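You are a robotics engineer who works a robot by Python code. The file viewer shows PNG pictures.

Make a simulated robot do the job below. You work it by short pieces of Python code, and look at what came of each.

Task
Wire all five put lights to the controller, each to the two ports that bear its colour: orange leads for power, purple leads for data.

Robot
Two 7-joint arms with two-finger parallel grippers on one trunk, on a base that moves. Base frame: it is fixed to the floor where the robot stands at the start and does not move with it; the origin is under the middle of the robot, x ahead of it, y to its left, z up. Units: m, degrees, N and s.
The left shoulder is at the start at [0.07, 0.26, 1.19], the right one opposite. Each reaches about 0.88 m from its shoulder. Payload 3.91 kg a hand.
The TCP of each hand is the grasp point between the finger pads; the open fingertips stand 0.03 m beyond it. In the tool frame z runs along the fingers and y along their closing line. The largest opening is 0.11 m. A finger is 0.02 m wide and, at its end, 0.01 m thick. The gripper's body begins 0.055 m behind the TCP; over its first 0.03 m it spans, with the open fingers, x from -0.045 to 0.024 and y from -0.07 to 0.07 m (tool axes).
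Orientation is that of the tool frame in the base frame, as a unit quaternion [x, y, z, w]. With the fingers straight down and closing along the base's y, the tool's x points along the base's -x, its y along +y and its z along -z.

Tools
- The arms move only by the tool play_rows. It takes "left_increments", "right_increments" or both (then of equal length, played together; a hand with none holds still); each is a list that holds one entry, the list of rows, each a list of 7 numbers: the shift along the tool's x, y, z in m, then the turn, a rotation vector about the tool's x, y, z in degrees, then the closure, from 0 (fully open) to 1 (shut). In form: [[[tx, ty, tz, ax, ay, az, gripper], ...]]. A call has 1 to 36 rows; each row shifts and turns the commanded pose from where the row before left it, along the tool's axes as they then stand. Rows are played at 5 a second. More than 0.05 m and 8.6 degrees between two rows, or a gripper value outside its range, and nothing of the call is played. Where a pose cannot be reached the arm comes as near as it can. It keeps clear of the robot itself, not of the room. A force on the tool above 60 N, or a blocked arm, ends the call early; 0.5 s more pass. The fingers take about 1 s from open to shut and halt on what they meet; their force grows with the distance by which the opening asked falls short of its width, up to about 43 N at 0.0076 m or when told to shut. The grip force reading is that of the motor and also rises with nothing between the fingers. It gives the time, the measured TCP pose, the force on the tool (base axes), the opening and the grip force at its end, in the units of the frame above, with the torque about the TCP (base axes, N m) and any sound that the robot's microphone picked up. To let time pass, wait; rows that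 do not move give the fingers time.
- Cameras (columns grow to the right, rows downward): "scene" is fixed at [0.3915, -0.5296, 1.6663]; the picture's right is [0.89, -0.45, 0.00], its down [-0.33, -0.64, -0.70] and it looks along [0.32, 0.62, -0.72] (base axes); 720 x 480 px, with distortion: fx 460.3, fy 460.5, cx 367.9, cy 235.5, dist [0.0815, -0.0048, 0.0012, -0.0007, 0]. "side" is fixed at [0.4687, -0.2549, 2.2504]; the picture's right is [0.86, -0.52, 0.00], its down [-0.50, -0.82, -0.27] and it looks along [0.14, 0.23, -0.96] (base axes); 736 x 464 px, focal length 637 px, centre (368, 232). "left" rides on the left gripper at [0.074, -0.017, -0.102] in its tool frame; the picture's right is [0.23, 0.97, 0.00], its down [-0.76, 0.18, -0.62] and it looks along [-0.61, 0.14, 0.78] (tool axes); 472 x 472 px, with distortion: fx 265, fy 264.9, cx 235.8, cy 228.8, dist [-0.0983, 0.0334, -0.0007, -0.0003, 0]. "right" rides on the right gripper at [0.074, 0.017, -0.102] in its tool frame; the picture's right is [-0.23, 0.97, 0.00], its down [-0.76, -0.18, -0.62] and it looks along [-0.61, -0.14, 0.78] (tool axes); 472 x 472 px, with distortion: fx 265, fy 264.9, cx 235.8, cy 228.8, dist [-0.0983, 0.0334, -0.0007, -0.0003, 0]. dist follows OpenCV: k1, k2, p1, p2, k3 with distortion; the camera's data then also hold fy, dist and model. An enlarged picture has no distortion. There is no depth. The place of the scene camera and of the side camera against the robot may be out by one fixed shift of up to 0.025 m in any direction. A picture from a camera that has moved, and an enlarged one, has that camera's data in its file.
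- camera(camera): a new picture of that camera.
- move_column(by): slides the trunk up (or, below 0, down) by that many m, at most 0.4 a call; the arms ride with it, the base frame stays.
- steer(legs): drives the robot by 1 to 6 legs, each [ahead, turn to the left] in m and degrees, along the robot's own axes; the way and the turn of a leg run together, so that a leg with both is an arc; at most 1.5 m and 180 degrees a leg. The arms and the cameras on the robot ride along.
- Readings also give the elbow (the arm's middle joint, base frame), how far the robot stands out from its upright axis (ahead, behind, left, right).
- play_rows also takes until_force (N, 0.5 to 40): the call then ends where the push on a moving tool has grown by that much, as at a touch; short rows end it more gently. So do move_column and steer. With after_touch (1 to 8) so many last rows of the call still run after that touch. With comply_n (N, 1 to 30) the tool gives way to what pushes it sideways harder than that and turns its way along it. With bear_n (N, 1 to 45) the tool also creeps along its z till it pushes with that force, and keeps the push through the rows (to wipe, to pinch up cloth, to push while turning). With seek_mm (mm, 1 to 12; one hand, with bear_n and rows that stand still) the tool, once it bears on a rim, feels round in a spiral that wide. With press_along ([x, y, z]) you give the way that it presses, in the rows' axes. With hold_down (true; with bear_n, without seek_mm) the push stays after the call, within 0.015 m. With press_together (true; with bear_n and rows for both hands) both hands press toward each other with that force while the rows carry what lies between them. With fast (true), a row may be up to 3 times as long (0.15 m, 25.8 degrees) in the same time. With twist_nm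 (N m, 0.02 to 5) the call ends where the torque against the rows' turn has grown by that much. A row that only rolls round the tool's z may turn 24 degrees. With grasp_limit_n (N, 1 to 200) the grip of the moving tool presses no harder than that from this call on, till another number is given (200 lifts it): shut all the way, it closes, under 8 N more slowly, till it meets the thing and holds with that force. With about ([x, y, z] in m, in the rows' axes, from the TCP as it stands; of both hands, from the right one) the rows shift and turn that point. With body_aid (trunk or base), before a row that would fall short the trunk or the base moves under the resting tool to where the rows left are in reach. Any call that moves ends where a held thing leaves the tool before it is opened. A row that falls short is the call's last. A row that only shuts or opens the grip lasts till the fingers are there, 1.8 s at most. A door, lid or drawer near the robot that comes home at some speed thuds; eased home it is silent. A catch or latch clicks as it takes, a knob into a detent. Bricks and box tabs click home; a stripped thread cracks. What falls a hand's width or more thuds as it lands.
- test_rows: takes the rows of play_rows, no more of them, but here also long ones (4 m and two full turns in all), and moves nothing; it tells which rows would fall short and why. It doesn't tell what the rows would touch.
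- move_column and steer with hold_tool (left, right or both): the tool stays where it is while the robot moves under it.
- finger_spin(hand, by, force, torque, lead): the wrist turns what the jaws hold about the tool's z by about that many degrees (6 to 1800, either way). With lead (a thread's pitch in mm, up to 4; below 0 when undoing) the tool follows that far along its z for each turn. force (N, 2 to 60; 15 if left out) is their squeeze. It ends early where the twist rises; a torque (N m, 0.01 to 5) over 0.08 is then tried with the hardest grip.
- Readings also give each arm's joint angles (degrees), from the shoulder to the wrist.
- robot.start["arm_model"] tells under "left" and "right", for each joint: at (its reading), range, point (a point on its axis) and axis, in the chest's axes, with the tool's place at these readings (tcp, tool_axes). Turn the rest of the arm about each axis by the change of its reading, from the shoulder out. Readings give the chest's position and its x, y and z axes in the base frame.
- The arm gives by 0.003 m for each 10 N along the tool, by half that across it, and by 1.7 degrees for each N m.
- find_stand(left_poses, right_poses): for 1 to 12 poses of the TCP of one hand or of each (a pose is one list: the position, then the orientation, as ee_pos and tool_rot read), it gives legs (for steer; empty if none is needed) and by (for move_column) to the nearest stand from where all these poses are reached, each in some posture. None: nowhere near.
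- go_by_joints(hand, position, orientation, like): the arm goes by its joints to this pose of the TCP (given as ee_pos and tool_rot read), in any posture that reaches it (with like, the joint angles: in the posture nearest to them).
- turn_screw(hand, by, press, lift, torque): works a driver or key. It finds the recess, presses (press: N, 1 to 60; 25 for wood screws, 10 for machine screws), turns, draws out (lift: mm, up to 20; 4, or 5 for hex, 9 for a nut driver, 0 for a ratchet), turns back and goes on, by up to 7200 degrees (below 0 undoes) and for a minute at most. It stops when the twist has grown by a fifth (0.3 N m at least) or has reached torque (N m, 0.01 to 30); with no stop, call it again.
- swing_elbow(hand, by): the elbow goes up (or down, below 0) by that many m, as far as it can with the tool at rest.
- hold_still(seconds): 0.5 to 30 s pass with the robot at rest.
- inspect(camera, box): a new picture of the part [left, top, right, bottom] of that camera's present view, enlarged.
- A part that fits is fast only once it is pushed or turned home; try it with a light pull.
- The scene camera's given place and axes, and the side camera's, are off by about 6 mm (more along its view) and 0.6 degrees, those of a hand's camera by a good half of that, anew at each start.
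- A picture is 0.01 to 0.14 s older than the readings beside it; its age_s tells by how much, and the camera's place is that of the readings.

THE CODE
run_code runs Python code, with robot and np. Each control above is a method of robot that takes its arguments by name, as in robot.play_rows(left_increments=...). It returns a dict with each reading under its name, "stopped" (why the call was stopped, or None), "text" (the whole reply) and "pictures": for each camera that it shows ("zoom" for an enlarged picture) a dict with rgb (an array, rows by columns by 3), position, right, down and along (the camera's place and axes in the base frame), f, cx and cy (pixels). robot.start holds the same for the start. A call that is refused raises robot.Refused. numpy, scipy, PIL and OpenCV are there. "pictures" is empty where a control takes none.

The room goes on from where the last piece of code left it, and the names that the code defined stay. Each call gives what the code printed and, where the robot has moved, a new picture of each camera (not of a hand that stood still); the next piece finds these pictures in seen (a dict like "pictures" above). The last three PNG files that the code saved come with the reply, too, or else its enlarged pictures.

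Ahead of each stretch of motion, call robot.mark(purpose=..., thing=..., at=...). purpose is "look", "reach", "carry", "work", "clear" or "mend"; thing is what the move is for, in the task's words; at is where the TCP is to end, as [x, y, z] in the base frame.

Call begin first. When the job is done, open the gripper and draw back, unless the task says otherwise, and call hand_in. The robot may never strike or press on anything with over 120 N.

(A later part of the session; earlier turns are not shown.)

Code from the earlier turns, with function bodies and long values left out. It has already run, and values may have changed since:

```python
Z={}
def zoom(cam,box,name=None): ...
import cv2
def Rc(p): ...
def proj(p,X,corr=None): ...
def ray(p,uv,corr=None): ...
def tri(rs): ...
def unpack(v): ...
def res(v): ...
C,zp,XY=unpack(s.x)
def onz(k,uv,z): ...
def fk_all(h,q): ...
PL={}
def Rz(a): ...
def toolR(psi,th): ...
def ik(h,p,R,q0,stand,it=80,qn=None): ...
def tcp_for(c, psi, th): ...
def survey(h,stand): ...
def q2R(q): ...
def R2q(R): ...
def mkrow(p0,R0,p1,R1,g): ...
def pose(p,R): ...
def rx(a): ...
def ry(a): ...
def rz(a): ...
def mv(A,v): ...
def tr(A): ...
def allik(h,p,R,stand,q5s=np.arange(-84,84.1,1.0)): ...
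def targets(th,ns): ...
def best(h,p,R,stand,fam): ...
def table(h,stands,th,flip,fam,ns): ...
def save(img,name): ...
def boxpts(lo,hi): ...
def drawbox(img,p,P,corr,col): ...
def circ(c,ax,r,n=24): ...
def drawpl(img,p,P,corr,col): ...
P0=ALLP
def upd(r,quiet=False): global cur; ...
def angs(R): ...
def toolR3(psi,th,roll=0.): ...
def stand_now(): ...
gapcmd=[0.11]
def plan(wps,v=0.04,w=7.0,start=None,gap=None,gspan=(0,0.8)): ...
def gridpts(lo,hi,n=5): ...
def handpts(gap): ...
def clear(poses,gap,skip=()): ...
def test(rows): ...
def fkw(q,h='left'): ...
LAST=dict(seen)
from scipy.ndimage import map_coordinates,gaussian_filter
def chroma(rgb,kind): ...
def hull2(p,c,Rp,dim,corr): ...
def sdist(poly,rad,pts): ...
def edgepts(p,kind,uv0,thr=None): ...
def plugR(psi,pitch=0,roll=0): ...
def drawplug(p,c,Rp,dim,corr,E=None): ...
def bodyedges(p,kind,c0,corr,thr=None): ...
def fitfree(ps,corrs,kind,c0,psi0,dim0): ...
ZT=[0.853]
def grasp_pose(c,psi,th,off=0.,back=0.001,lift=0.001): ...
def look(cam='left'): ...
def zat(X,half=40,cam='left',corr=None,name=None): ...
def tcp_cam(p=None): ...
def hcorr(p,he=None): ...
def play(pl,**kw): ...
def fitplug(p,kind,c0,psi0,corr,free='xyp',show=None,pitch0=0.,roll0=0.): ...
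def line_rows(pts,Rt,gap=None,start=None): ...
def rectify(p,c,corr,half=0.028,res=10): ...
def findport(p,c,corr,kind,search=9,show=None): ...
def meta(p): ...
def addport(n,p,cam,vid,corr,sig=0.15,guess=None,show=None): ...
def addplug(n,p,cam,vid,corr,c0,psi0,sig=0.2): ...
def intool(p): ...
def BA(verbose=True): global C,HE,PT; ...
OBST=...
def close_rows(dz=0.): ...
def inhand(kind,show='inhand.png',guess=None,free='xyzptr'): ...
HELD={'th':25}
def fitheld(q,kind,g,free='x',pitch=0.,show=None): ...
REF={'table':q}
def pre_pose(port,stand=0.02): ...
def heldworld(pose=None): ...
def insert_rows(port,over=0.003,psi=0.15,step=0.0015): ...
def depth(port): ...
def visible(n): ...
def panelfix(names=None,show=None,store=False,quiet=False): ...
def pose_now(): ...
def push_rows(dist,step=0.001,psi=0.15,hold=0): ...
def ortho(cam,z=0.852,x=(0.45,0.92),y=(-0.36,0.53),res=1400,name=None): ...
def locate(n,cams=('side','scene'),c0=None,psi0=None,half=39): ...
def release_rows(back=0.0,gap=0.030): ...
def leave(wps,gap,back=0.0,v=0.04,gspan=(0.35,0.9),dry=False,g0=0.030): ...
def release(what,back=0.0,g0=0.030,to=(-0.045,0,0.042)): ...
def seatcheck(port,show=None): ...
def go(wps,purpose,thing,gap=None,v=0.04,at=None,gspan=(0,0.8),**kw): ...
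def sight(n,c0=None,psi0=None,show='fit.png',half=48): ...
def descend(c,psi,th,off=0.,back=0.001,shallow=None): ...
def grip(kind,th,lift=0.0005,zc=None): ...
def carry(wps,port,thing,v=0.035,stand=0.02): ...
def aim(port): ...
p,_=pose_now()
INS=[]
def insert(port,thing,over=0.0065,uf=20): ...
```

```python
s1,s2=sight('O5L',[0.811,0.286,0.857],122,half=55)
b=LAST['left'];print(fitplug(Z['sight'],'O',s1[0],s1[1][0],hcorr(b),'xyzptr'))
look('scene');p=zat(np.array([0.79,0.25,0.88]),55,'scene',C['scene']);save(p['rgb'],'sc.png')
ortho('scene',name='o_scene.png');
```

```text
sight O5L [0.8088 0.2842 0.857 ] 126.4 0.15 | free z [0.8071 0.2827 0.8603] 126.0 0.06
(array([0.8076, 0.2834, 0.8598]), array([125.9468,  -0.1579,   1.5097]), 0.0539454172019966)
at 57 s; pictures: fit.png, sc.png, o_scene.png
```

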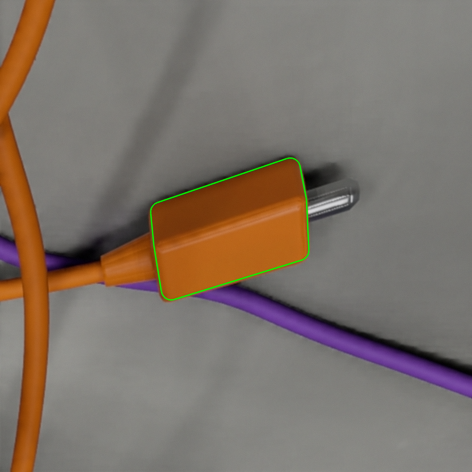

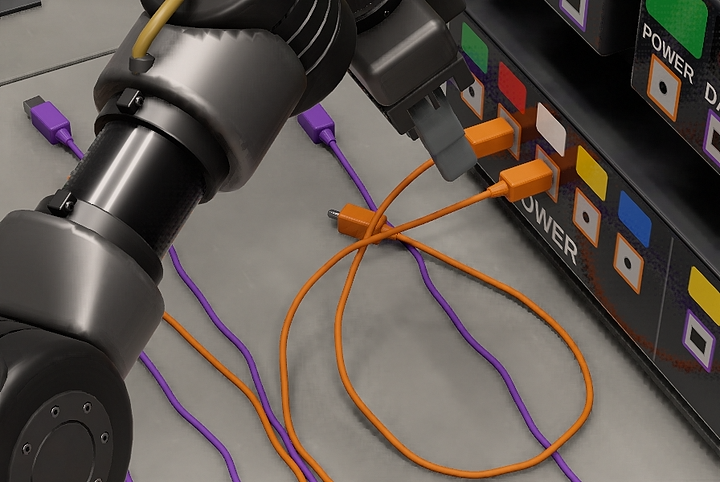

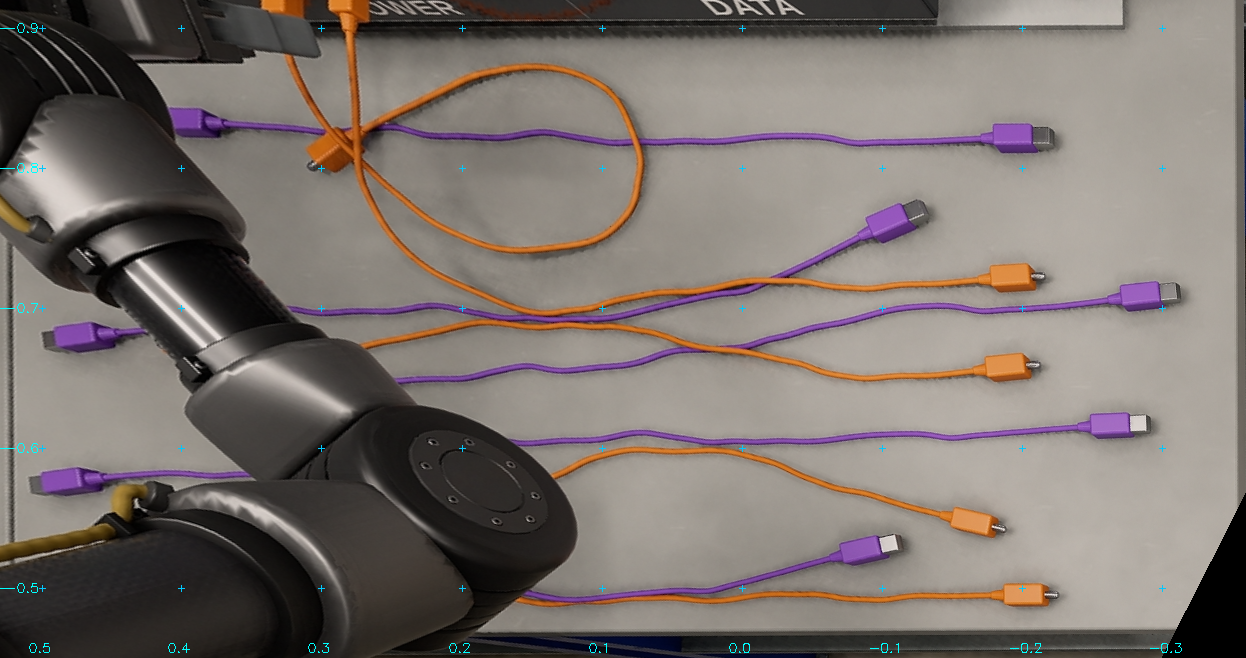

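```python
def addplugobst(port):
    c=P0[port];OBST[port]=((c[0]-0.038,c[1]-0.0075,c[2]-0.0075),(c[0],c[1]+0.0075,c[2]+0.0075))
addplugobst('CP_red');addplugobst('CP_white')
def grasp_pose(c,psi,th,off=0.,back=0.0025,lift=0.001):
    R=toolR(psi,th);a=np.array([np.cos(np.radians(psi)),np.sin(np.radians(psi)),0]);y=R[:,1]*np.sign(R[0,1] if abs(R[0,1])>1e-6 else 1)
    tip=np.array([c[0],c[1],ZT[0]+lift+0.01*abs(np.sin(np.radians(th)))])-a*back+y*off
    return tip-0.03*R[:,2],R
PL['O5L']=(np.array([0.809,0.2845,0.857]),126.)
pg,Rg=grasp_pose(*PL['O5L'],-8,back=-0.004,lift=0.003);pre=pg+[0,0,0.03]
pl=plan([(0.775,0.27,1.01,30,15),(0.785,0.31,0.98,100,-5),(pre[0]-0.005,pre[1]+0.005,0.94,122,-8),(*pre,126,-8)],gap=0.024)
print(pg,len(pl[0]),clear(pl[1],0.03),clear([(pg,Rg)],0.024),test(pl[0]))
```

```text
[0.8042 0.2911 0.8841] 20 [('cam-lights', 0.0068), ('rail-ctrl', 0.0258), ('rail-lights', 0.0309), ('fing-table', 0.0329)] [('fing-table', 0.0029), ('cam-lights', 0.0198), ('cam-ctrl', 0.0212), ('rail-ctrl', 0.0258)] every row is in reach
at 57 s; pictures: scene, side
```

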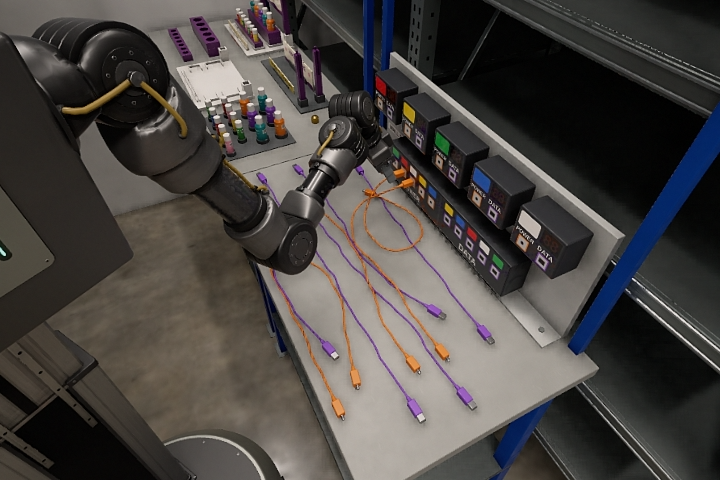

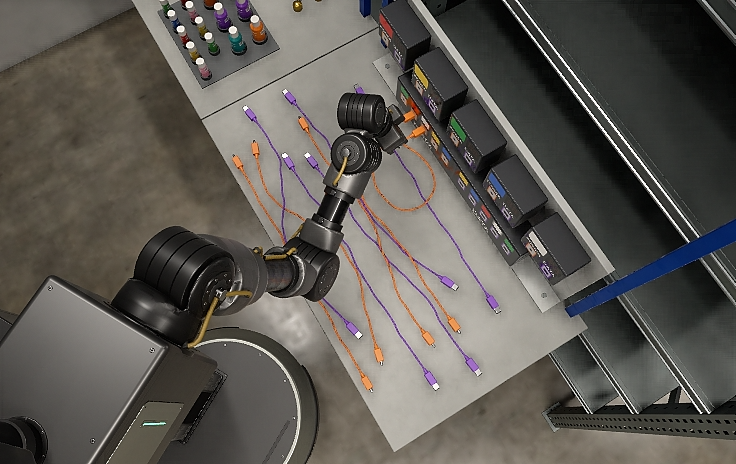

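```python
pg,Rg=grasp_pose(*PL['O5L'],-12,back=-0.004,lift=0.003);pre=pg+[0,0,0.022]
go([(0.775,0.27,1.01,30,15),(0.78,0.315,0.97,100,-8),(pre[0]-0.008,pre[1]+0.008,0.93,122,-12),(*pre,126,-12)],'mend','first orange lead, free plug',gap=0.024,at=pg)
s1,s2=sight('O5L')
```

```text
clear [('cam-lights', 0.0132), ('fing-table', 0.0249)]
t 62.5 stop: None p [0.8031 0.294  0.9064] psi,th,roll [126.3 -12.2   0.2] F [0.1, 0.6, 0.1] gap 0.0247 0.0 q [5.5, 34.4, 99.5, 58.5, 31.7, -92.7, 57.0] chest [0.0836, -0.0483, 1.4147]
   target err mm [ 0.1  1.2 -0.1] read-cam [ 0.1  0.4 -0.4]
   sight O5L [0.8099 0.2844 0.857 ] 128.2 0.3 | free z [0.808  0.2861 0.8492] 126.2 0.1
at 62 s; pictures: scene, left, side, fit.png
```

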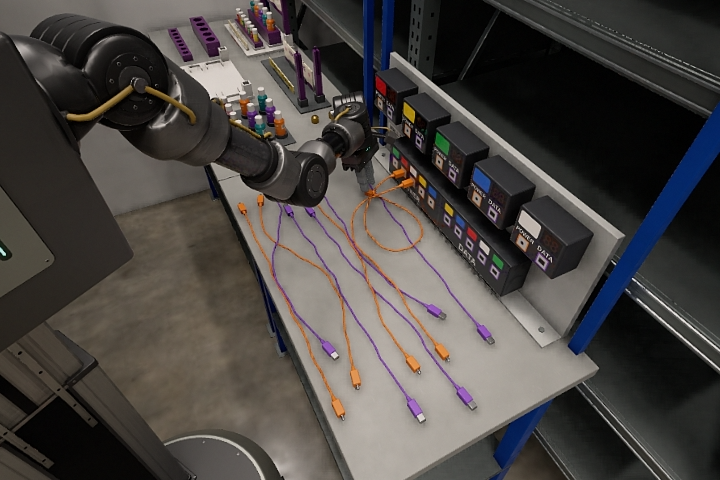

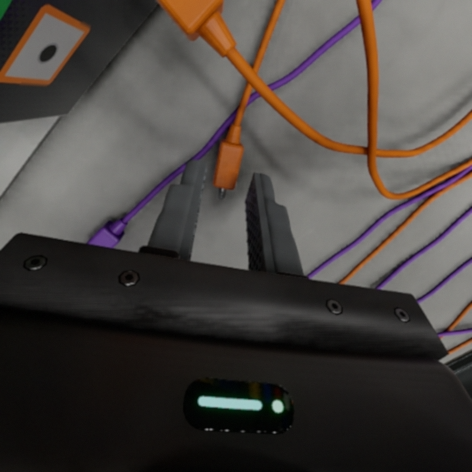

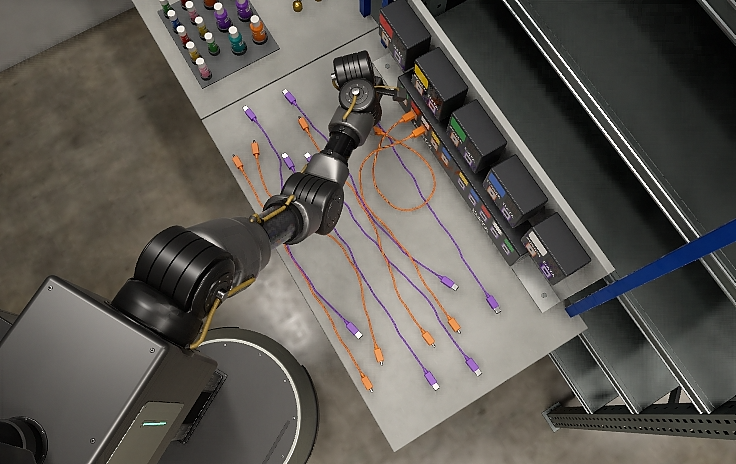

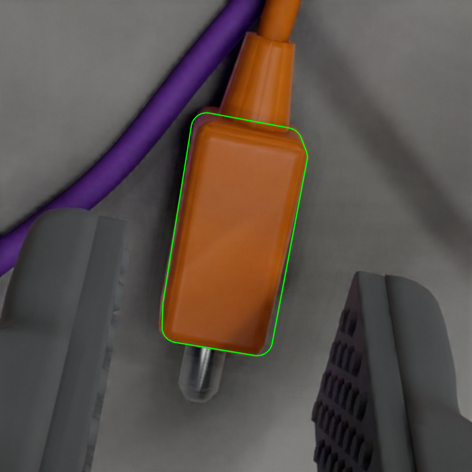

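```python
DIM={'O':(0.0278,0.0142,0.014,0.002),'P':(0.0274,0.0142,0.014,0.0018)}
dz=descend([0.8095,0.2847],126.2,-12,back=-0.004,shallow=0.003)
r=play(close_rows(0.));HELD.update(kind='O',th=-12,pitch=0.,c=np.array([-0.0102,0,-0.0274]))
p,_=pose_now()
W=[(p[0]-0.012,p[1]+0.017,0.915,126,-12),(0.74,0.375,0.95,122,-5),(0.67,0.43,1.02,105,8),(0.62,0.43,1.08,80,15)]
pl=plan(W,v=0.035);print(len(pl[0]),clear(pl[1],0.014),test(pl[0]))
```

```text
t 64.1 stop: None p [0.8031 0.2937 0.8842] psi,th,roll [126.1 -12.1   0.1] F [-0.3, 0.2, -0.3] gap 0.0247 0.0 q [6.5, 35.0, 102.0, 54.0, 30.1, -87.9, 56.6] chest [0.0834, -0.0483, 1.4147]
   target err mm [-0.4  0.7 -0.2] read-cam [0.8 0.1 0. ]
   height over plan mm -0.2
t 65.3 stop: None p [0.8034 0.294  0.8842] psi,th,roll [126.1 -11.9   0.2] F [-0.1, 0.7, 0.6] gap 0.0125 38.7 q [6.4, 35.1, 101.7, 53.9, 30.2, -88.0, 56.7] chest [0.0833, -0.0483, 1.4147]
12 [('fing-table', 0.0171), ('cam-lights', 0.0191), ('rail-ctrl', 0.0356), ('cam-ctrl', 0.0419)] every row is in reach
at 65 s; pictures: scene, left, side
```

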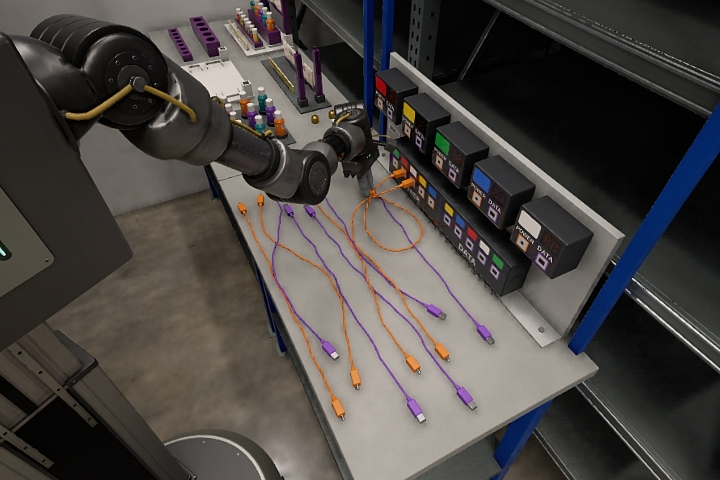

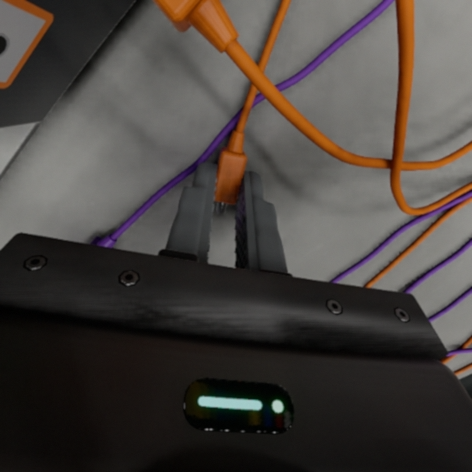

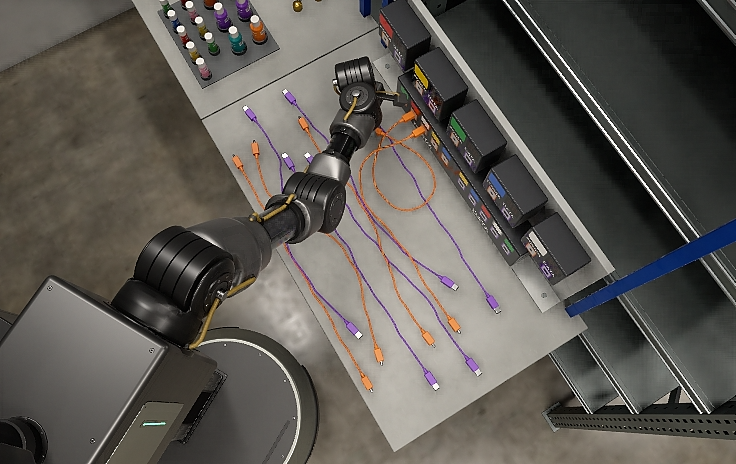

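```python
go(W,'mend','first orange lead, free plug: open the coil',v=0.03)
look('scene');p=zat(np.array([0.76,0.28,0.93]),75,'scene',C['scene']);save(p['rgb'],'sc.png')
look('side');p=zat(np.array([0.76,0.25,0.93]),70,'side',C['side']);save(p['rgb'],'sd.png')
```

```text
Traceback (most recent call last):
  File "code53", line 2, in <module>
    go(W,'mend','first orange lead, free plug: open the coil',v=0.03)
    ~~^^^^^^^^^^^^^^^^^^^^^^^^^^^^^^^^^^^^^^^^^^^^^^^^^^^^^^^^^^^^^^^
  File "code44", line 11, in go
    if 'every row' not in t or cl[0][1]<0.003: raise RuntimeError((t,cl))
                                               ^^^^^^^^^^^^^^^^^^^^^^^^^^
RuntimeError: ('left hand would fall short: row 11, 12, 13 (row 11: joint 6 at its end (1 is at the shoulder); short by 0.005 m and 1.0 degrees; another posture of the arm reaches the last pose; with body_aid the robot looks for a place from which the rows are in reach)', [('fing-table', 0.0151), ('cam-lights', 0.0182), ('rail-ctrl', 0.0344), ('cam-ctrl', 0.0397)])
at 65 s; pictures: scene, side
```

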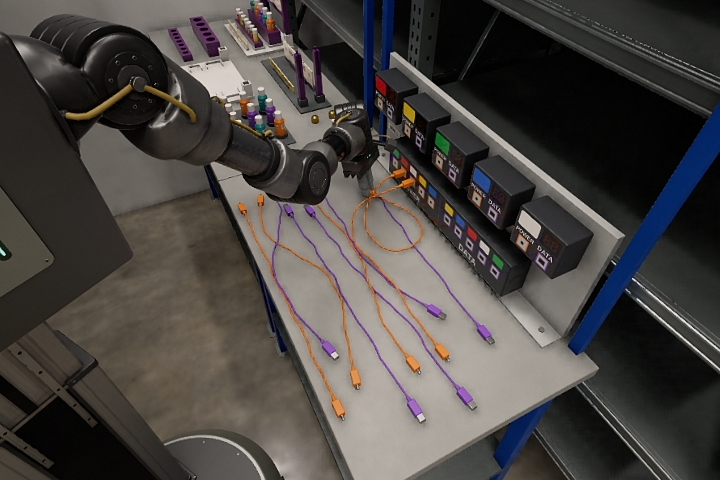

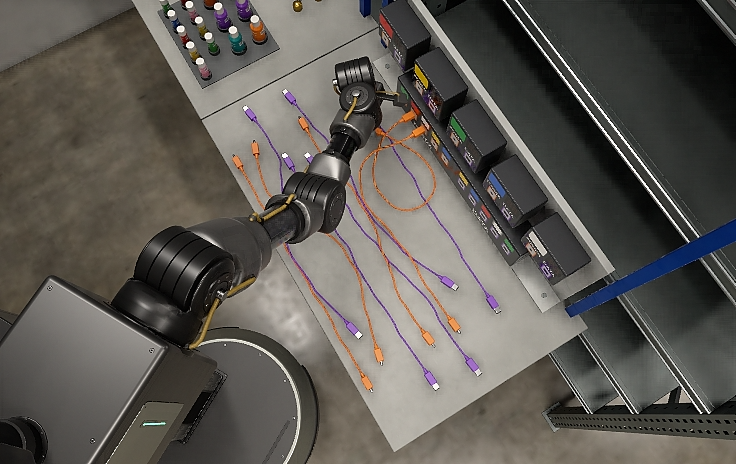

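```python
W=[(p[0]-0.012,p[1]+0.017,0.915,126,-12),(0.74,0.375,0.95,122,-5),(0.67,0.43,1.0,105,5),(0.62,0.45,1.03,80,12)]
go(W,'mend','first orange lead, free plug: open the coil',v=0.03)
look('scene');p=zat(np.array([0.76,0.28,0.93]),75,'scene',C['scene']);save(p['rgb'],'sc.png')
look('side');p=zat(np.array([0.76,0.25,0.93]),70,'side',C['side']);save(p['rgb'],'sd.png')
```

```text
clear [('fing-table', 0.0148), ('cam-lights', 0.018)]
t 68.4 stop: None p [0.6194 0.4507 1.028 ] psi,th,roll [80.2 12.4  0.1] F [0.2, -0.3, -0.8] gap 0.0125 39.0 q [-19.3, 19.8, 108.9, 94.2, 16.1, -109.4, 18.9] chest [0.0834, -0.0483, 1.4147]
   target err mm [-0.6  0.7 -2. ] read-cam [-0.5 -0.3 -0.5]
at 68 s; pictures: scene, left, side, sc.png, sd.png
```

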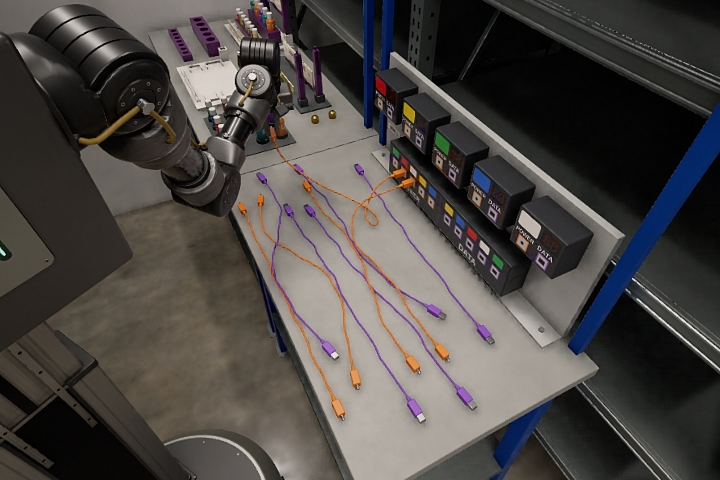

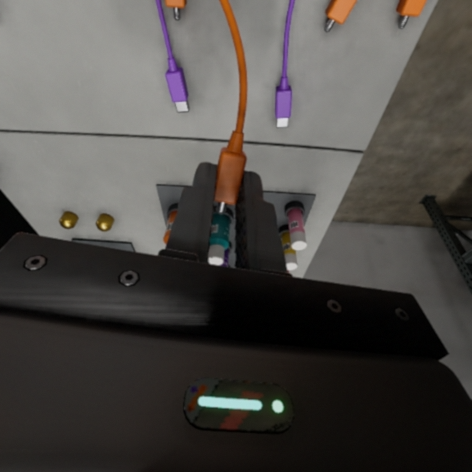

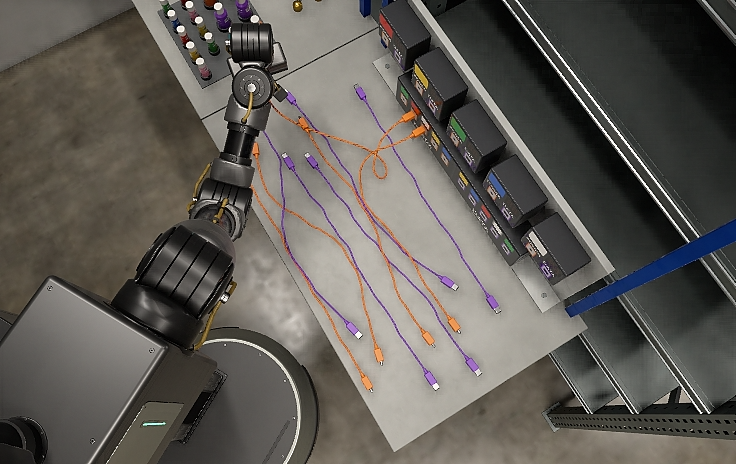

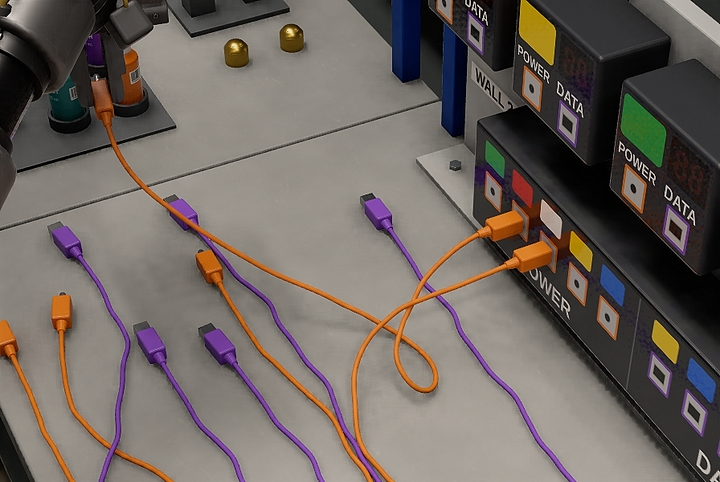

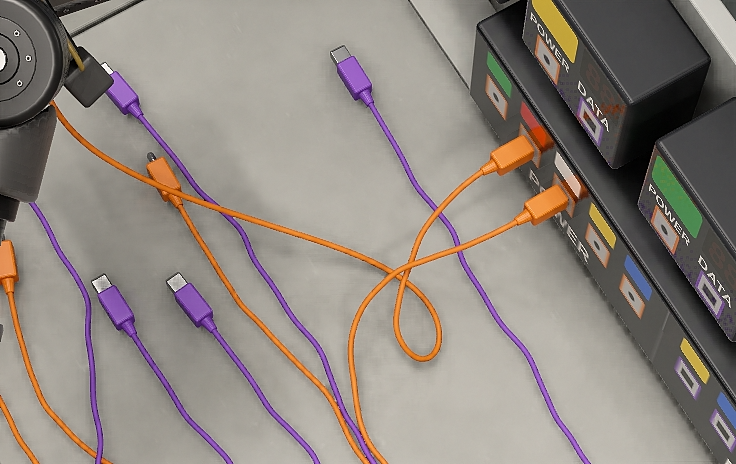

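```python
W=[(0.70,0.45,0.98,84,10),(0.748,0.452,0.93,86,8),(0.75,0.452,0.892,86,8)]
go(W,'mend','first orange lead, free plug: lay it in the free lane',v=0.025)
p,R=pose_now();rows=[[0.]*6+[float(1-0.026/0.11)]]*3;gapcmd[0]=0.026
pl=plan([(p[0]-0.003,p[1]-0.005,0.925,86,10),(p[0]-0.025,p[1]-0.03,0.94,86,18)],v=0.03)
robot.mark(purpose='clear',thing='first orange lead, free plug',at=[float(x) for x in pl[1][-1][0]]);play((rows+pl[0],pl[1],0.026))
ortho('scene',name='o_scene.png');
```

```text
clear [('fing-table', 0.0108), ('wrist-lights', 0.0844)]
t 70.7 stop: None p [0.7498 0.4519 0.8934] psi,th,roll [86.   7.7 -0.2] F [0.0, 0.4, -0.5] gap 0.0125 39.2 q [-12.2, 39.2, 106.4, 42.5, 15.7, -77.1, 28.4] chest [0.0833, -0.0482, 1.4147]
   target err mm [-0.2 -0.1  1.4] read-cam [ 0.4 -0.6  0.2]
t 73.0 stop: None p [0.725  0.4199 0.9422] psi,th,roll [85.8 18.2 -0.3] F [-0.2, -0.3, 0.0] gap 0.0256 0.0 q [-14.6, 25.6, 90.3, 73.4, 25.8, -88.8, 31.5] chest [0.0832, -0.0483, 1.4147]
   target err mm [ 0.2 -2.   2.2] read-cam [ 0.3 -0.6  1.2]
at 73 s; pictures: scene, left, side, o_scene.png
```

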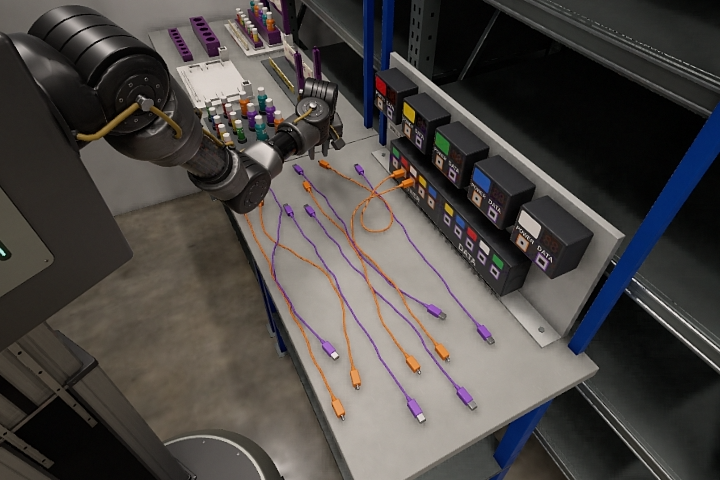

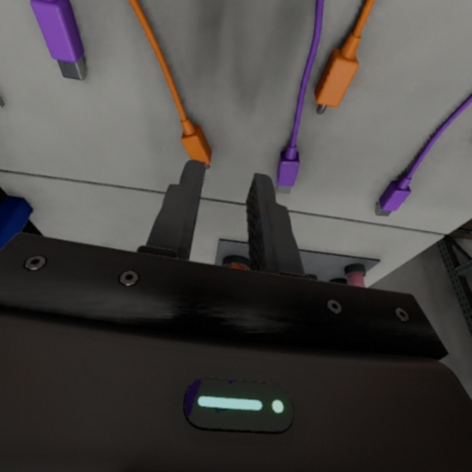

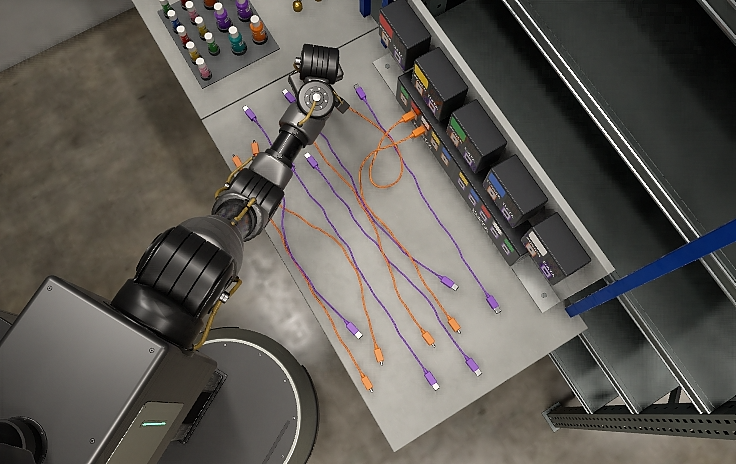

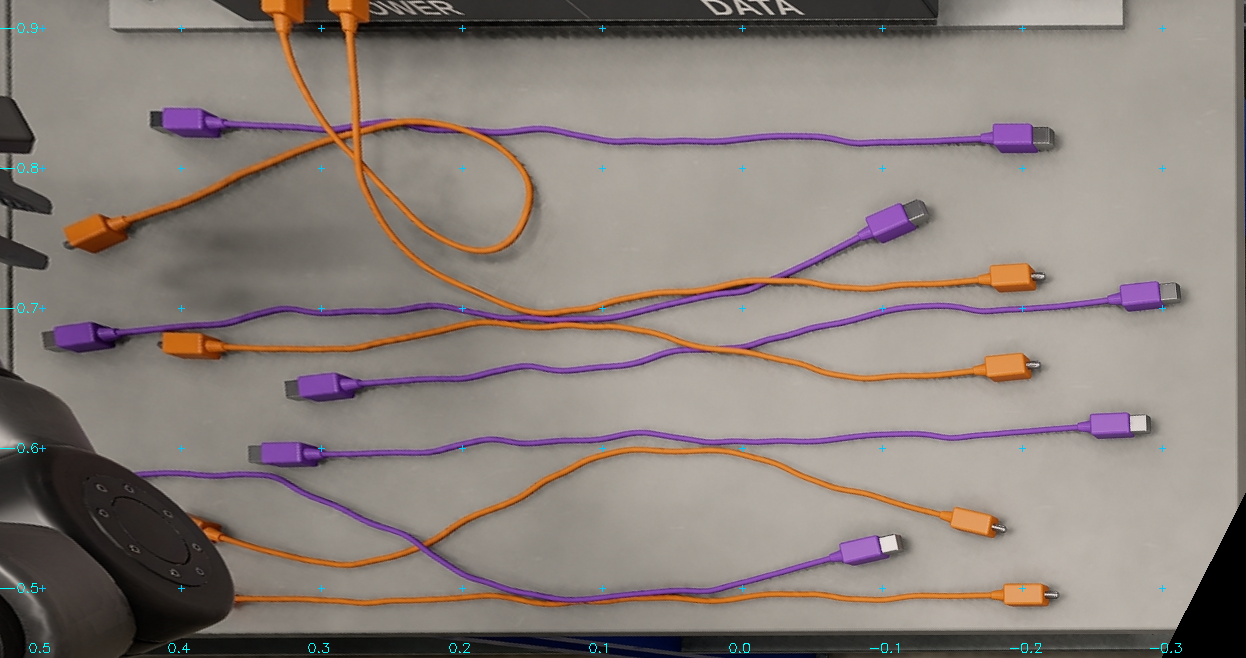

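```python
pg,Rg=grasp_pose(*PL['O3L'],25,lift=0);pre=pg+[0,0,0.03]
go([(pre[0]+0.005,pre[1],0.935,88,24),(*pre,PL['O3L'][1],25)],'reach','third orange lead, left plug',gap=0.022,at=pg)
s1,s2=sight('O3L')
def onplane(p,uv,z):
    cr=hcorr(p);d0=pose_now()[0]-tcp_cam()[0];c,d=ray(p,uv,(cr[0]+d0,cr[1]));return c+d*(z-c[2])/d[2]
def footprint(c,psi,th,gap,off=0.,back=0.0025,name='foot.png',res=8000,half=0.04):
    """top view round a plug from the hand camera, with the fingers' footprint"""
    cr=hcorr(LAST['left']);d0=pose_now()[0]-tcp_cam()[0];cr=(cr[0]+d0,cr[1]);p=zat(np.array(c),75,corr=cr)
    n=int(2*half*res);g=np.linspace(-half,half,n);A,B=np.meshgrid(g,g);Rp=Rz(psi);X=np.c_[-B.ravel(),-A.ravel(),0*A.ravel()]@Rp.T+[c[0],c[1],0.852]
    uv=proj(p,X,cr).astype(np.float32)-0.5;img=cv2.remap(p['rgb'],uv[:,0].reshape(n,n),uv[:,1].reshape(n,n),cv2.INTER_LINEAR)
    px=lambda a,l:(int((half-l)*res),int((half-a)*res));w=0.01*np.cos(np.radians(th));o=off*np.sign(toolR(psi,th)[0,1])
    for s_ in (1,-1): cv2.rectangle(img,px(-back-w,o+s_*gap/2),px(-back+w,o+s_*(gap/2+0.01)),(0,255,0),1)
    cv2.rectangle(img,px(-0.014,-0.007),px(0.014,0.007),(0,255,255),1);save(img,name)
footprint(s1[0],s1[1][0],25,0.022)
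```

```text
clear [('fing-table', 0.0298), ('rail-table', 0.1011)]
t 74.2 stop: None p [0.6712 0.373  0.911 ] psi,th,roll [88.4 24.7  0.3] F [0.7, 0.6, -1.0] gap 0.0218 0.0 q [-20.0, 13.8, 75.5, 86.5, 34.5, -88.0, 40.9] chest [0.0837, -0.0483, 1.4147]
   target err mm [ 0.   0.6 -0.4] read-cam [-0.5 -0.8  1. ]
   sight O3L [0.671  0.3868 0.857 ] 87.6 0.08 | free z [0.6712 0.3849 0.8586] 88.0 0.05
at 74 s; pictures: scene, left, side, fit.png, foot.png
```

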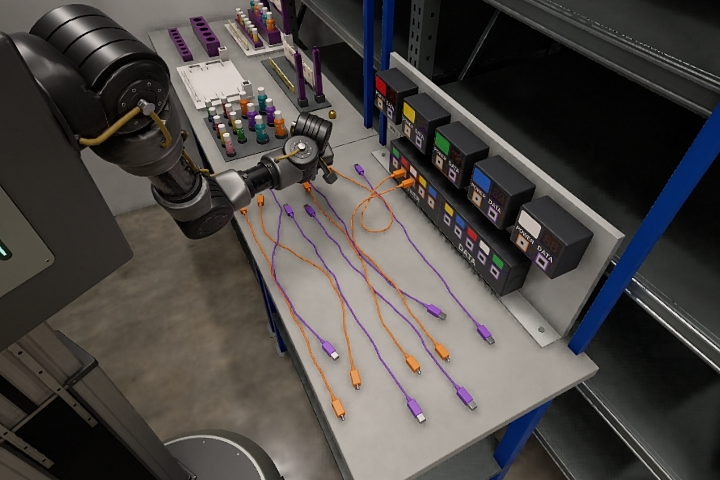

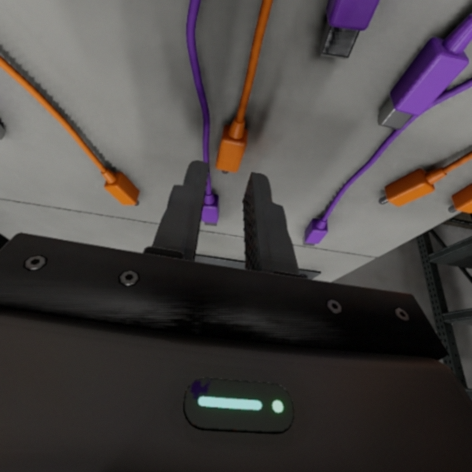

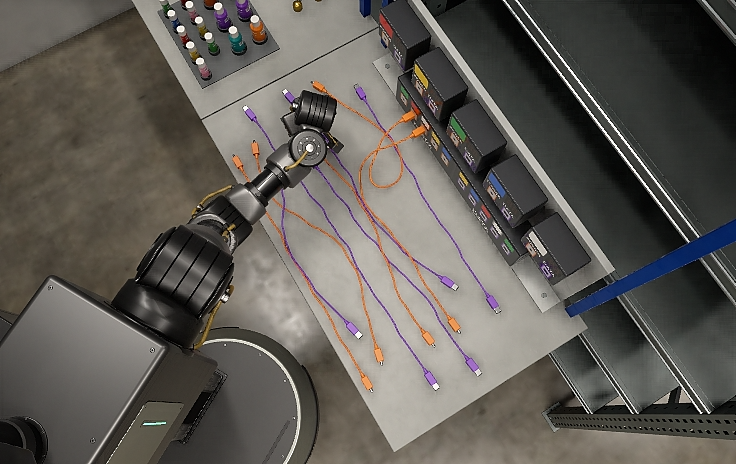

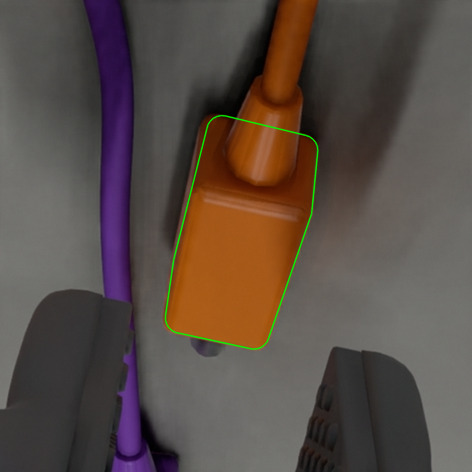

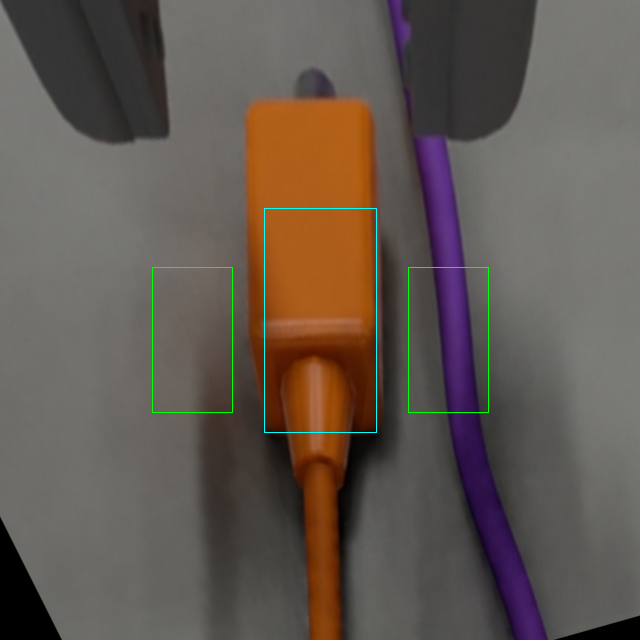

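```python
dz=descend(s1[0],s1[1][0],25,off=-0.0013,back=0.003)
p=zat(pose_now()[0]+[0,0.01,-0.028],50,corr=hcorr(LAST['left']));save(p['rgb'],'f.png')
```

```text
t 76.5 stop: stopped in row 9 (left hand): the force on the tool changed by as much as was asked; the commanded pose now lies on the row's line, as far along as the tool got p [0.6684 0.3695 0.885 ] psi,th,roll [87.9 25.2 -0. ] F [-1.4, 0.7, 1.9] gap 0.0218 0.1 q [-18.1, 12.4, 76.6, 83.5, 29.6, -82.9, 44.1] chest [0.0833, -0.0483, 1.4142]
   target err mm [-0.7 -1.7  7.3] read-cam [-1.4  0.1 -0.5]
   height over plan mm 3.6
at 77 s; pictures: scene, left, side, f.png
```

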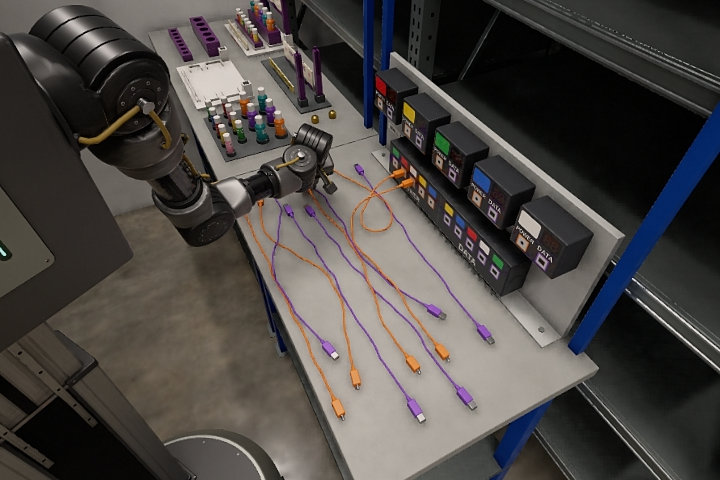

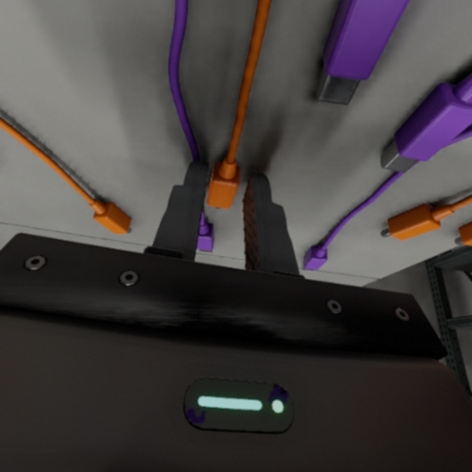

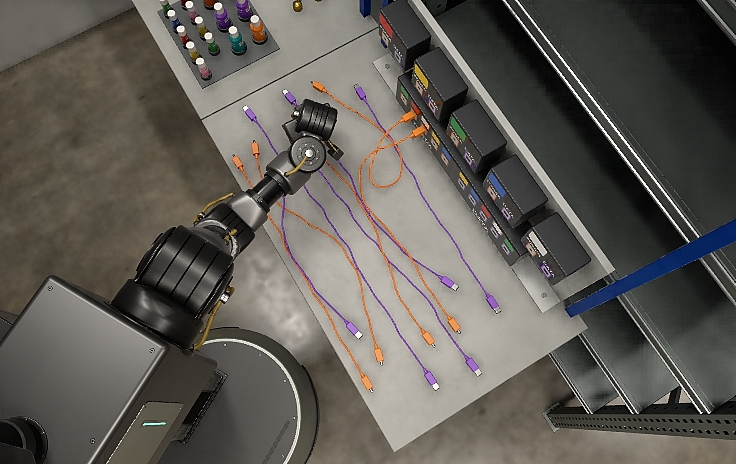

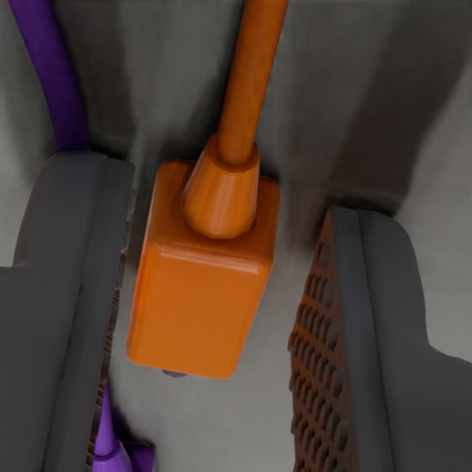

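```python
HELD.update(th=25);g=np.array([0.016,0.002,-0.0285]);q,_=inhand('O',guess=g);print(fitplug(q,'O',g,0,None,'xyzp'),fitplug(q,'O',g,0,None,'xyp'))
grip('O',25,lift=0.0007,zc=-0.0244-0.0037-0.0004)
```

```text
(array([ 0.0137, -0.0017, -0.0252]), array([0.2518, 0.    , 0.    ]), 0.05696947548837127) (array([ 0.0191, -0.0012, -0.0285]), array([-1.4543,  0.    ,  0.    ]), 0.21769684991249963)
t 77.5 stop: None p [0.669  0.3706 0.8849] psi,th,roll [87.8 25.3 -0.1] F [0.7, -0.3, 0.6] gap 0.0139 42.7 q [-18.2, 12.4, 76.5, 83.4, 29.6, -82.8, 44.1] chest [0.0833, -0.0484, 1.4142]
   in hand [ 0.0178  0.     -0.0285] [0.43 0.17] gap 0.0139
at 78 s; pictures: scene, left, side, inhand.png
```

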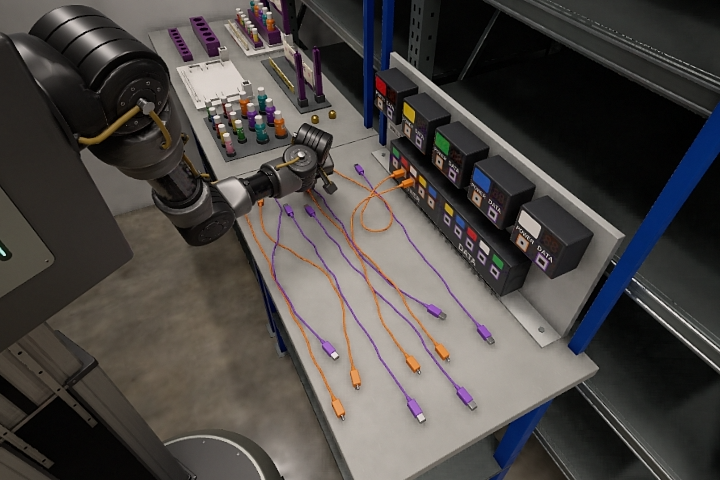

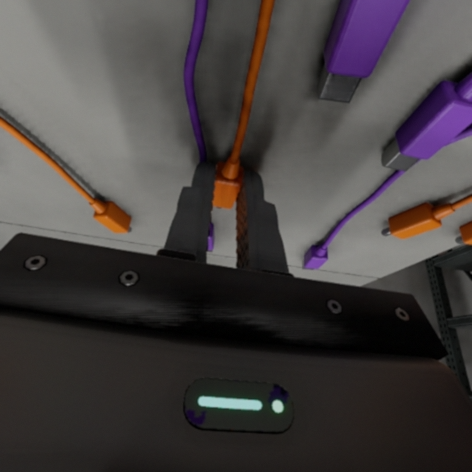

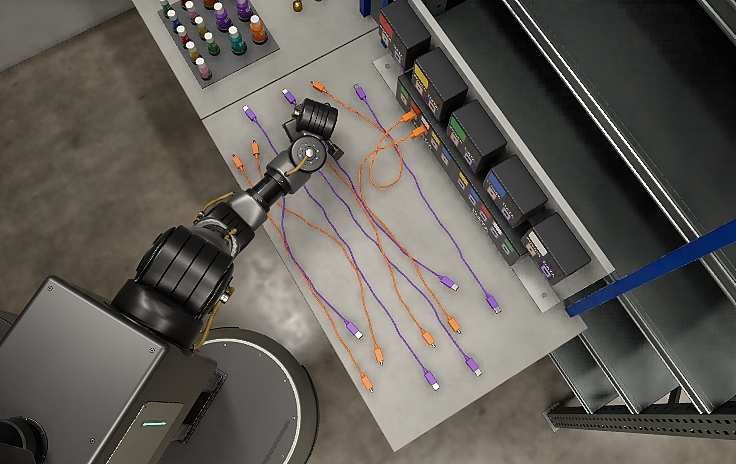

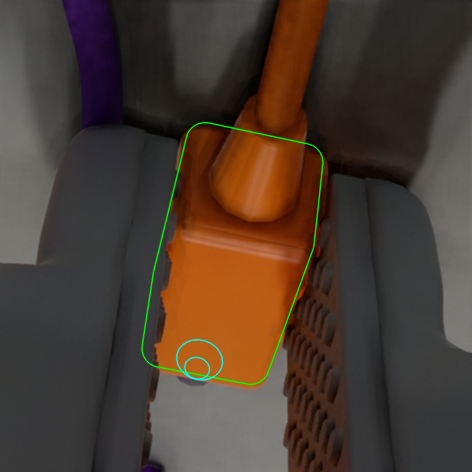

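```python
HELD['c']=np.array([0.0175,0,-0.0283]);p,_=pose_now()
carry([(p[0],p[1]-0.005,0.93,86),(0.70,0.335,0.975,45),(0.75,0.30,0.975,8)],'CP_green','third orange lead plug to controller POWER green')
```

```text
rows 16 [('fing-CP_red', 0.0185), ('fing-ctrl', 0.0377), ('box-lights', 0.0446)]
t 81.2 stop: None p [0.8281 0.2916 0.9514] psi,th,roll [-0.1 25.  -0.2] F [0.0, -0.1, 0.0] gap 0.0141 42.0 q [10.0, 25.8, 109.1, 79.9, -14.2, -84.8, -35.8] chest [0.0833, -0.0485, 1.4142]
   target err mm [ 0.1 -1.9 -1.5] read-cam [ 0.1 -0.3  0.4]
   in hand now [ 0.0197  0.     -0.0283] [ 0.01 -0.79] before [ 0.0175  0.     -0.0283]
   fix ['CP_green', 'CP_red', 'CP_white', 'CP_yellow'] dTCP mm [0.21 0.47 0.23] rot [0.07 0.01 0.06] res [ 0.3  0.2  0.4 -0.1 -0.5  0.   0.3 -0. ]
   tip - port mm [-19.72  -1.2   -1.7 ] F [0.0, -0.1, 0.0] T [-0.01, -0.03, -0.02]
at 81 s; pictures: scene, left, side, inhand.png
```

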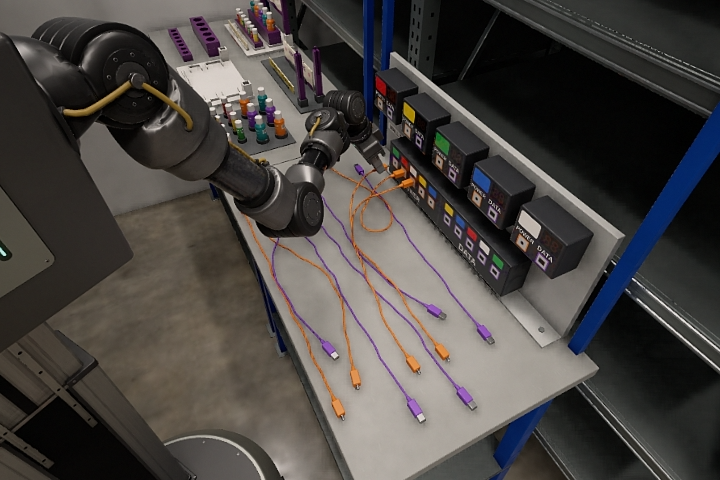

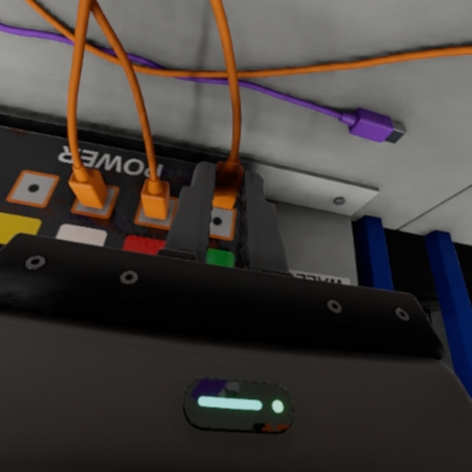

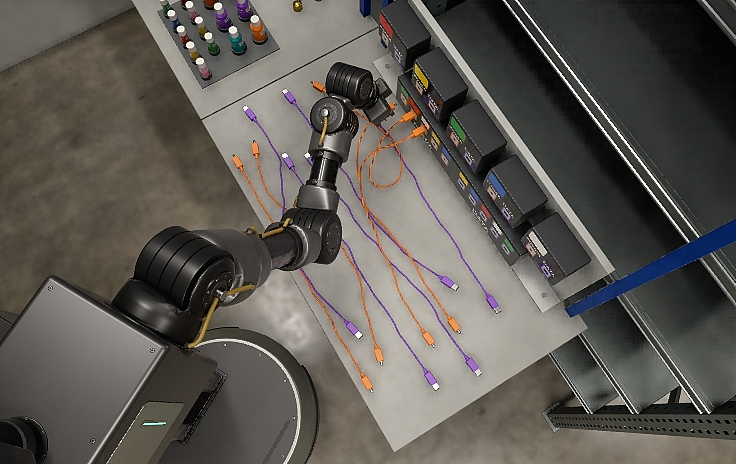

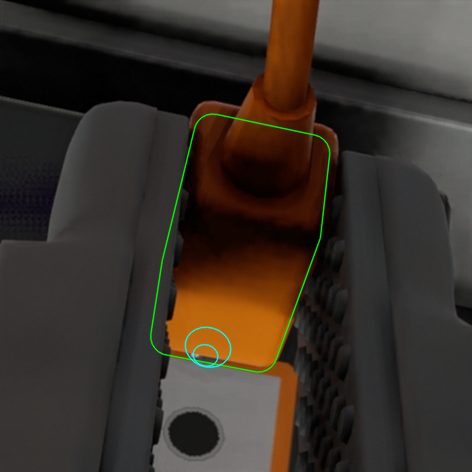

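```python
def warp_to(q,ref):
    """ref picture redrawn in q's pixels (same camera centre and axes)"""
    s=q['f']/ref['f'];M=np.array([[s,0,q['cx']-0.5-s*(ref['cx']-0.5)],[0,s,q['cy']-0.5-s*(ref['cy']-0.5)]]);return cv2.warpAffine(ref['rgb'],M,q['rgb'].shape[1::-1],flags=cv2.INTER_LINEAR)
def slipview(q,name='slip.png'):
    a=warp_to(q,REF['table']);b=q['rgb'].copy();k=HELD['kind']
    ch=gaussian_filter(chroma(a,k),0.8);m=(ch>np.median(ch[ch>0.35])*0.55).astype(np.uint8);cs,_=cv2.findContours(m,cv2.RETR_LIST,cv2.CHAIN_APPROX_NONE)
    g=lambda im:(255*(im/255.)**0.6).astype(np.uint8);a2,b2=g(a),g(b);b3=b2.copy();cv2.drawContours(b3,[c for c in cs if len(c)>150],-1,(0,255,0),1)
    save(np.hstack([a2,b2,b3])[30:440,np.r_[80:400,552:872,1024:1344]],name)
q,g=inhand('O',guess=HELD['c']);slipview(q)
```

```text
at 81 s; pictures: slip.png
```

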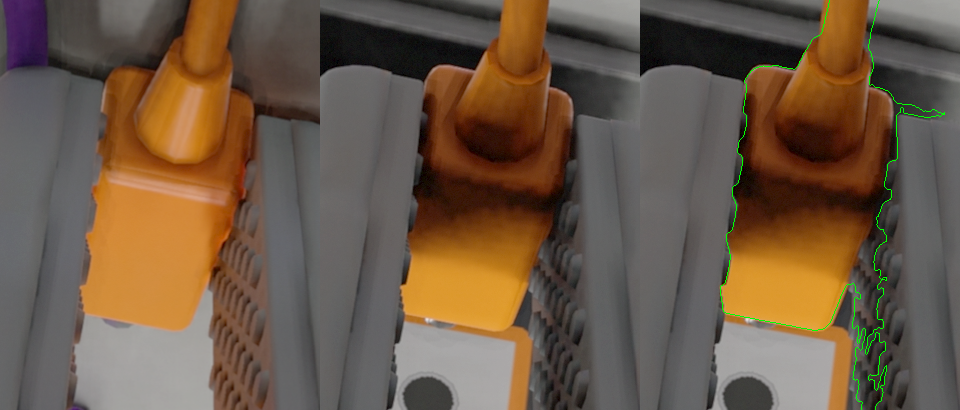

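```python
def aim(port):
    q,g=inhand(HELD['kind'],guess=HELD['c']);slipview(q);panelfix(store=True);depth(P0[port])
def insert(port,thing,over=0.0065,uf=20):
    pl=insert_rows(P0[port],over=over,step=0.002);robot.mark(purpose='work',thing=thing,at=[float(x) for x in pl[1][-1][0]-[over,0,0]])
    r=play(pl,until_force=uf);panelfix(quiet=True);depth(P0[port]);tip,_=heldworld();INS.append((port,tip-P0[port],r['left_force'],'snap' in r['text']))
    q,g=inhand(HELD['kind'],guess=HELD['c']);slipview(q);return r
r=insert('CP_green','third orange lead plug into controller POWER green')
```

```text
t 84.3 stop: None p [0.8567 0.2931 0.9527] psi,th,roll [ 0.  24.2 -0.5] F [-12.7, -1.2, -2.1] gap 0.0141 42.3 q [8.4, 29.6, 105.0, 72.8, -11.7, -82.3, -33.4] chest [0.082, -0.0488, 1.414]
   | heard: snap
   target err mm [-5.3 -0.2 -0.2] read-cam [ 0.1 -0.4  0.4]
   tip - port mm [ 8.36  0.31 -0.41] F [-12.7, -1.2, -2.1] T [0.01, 0.32, 0.0]
at 84 s; pictures: scene, left, side, slip.png
```

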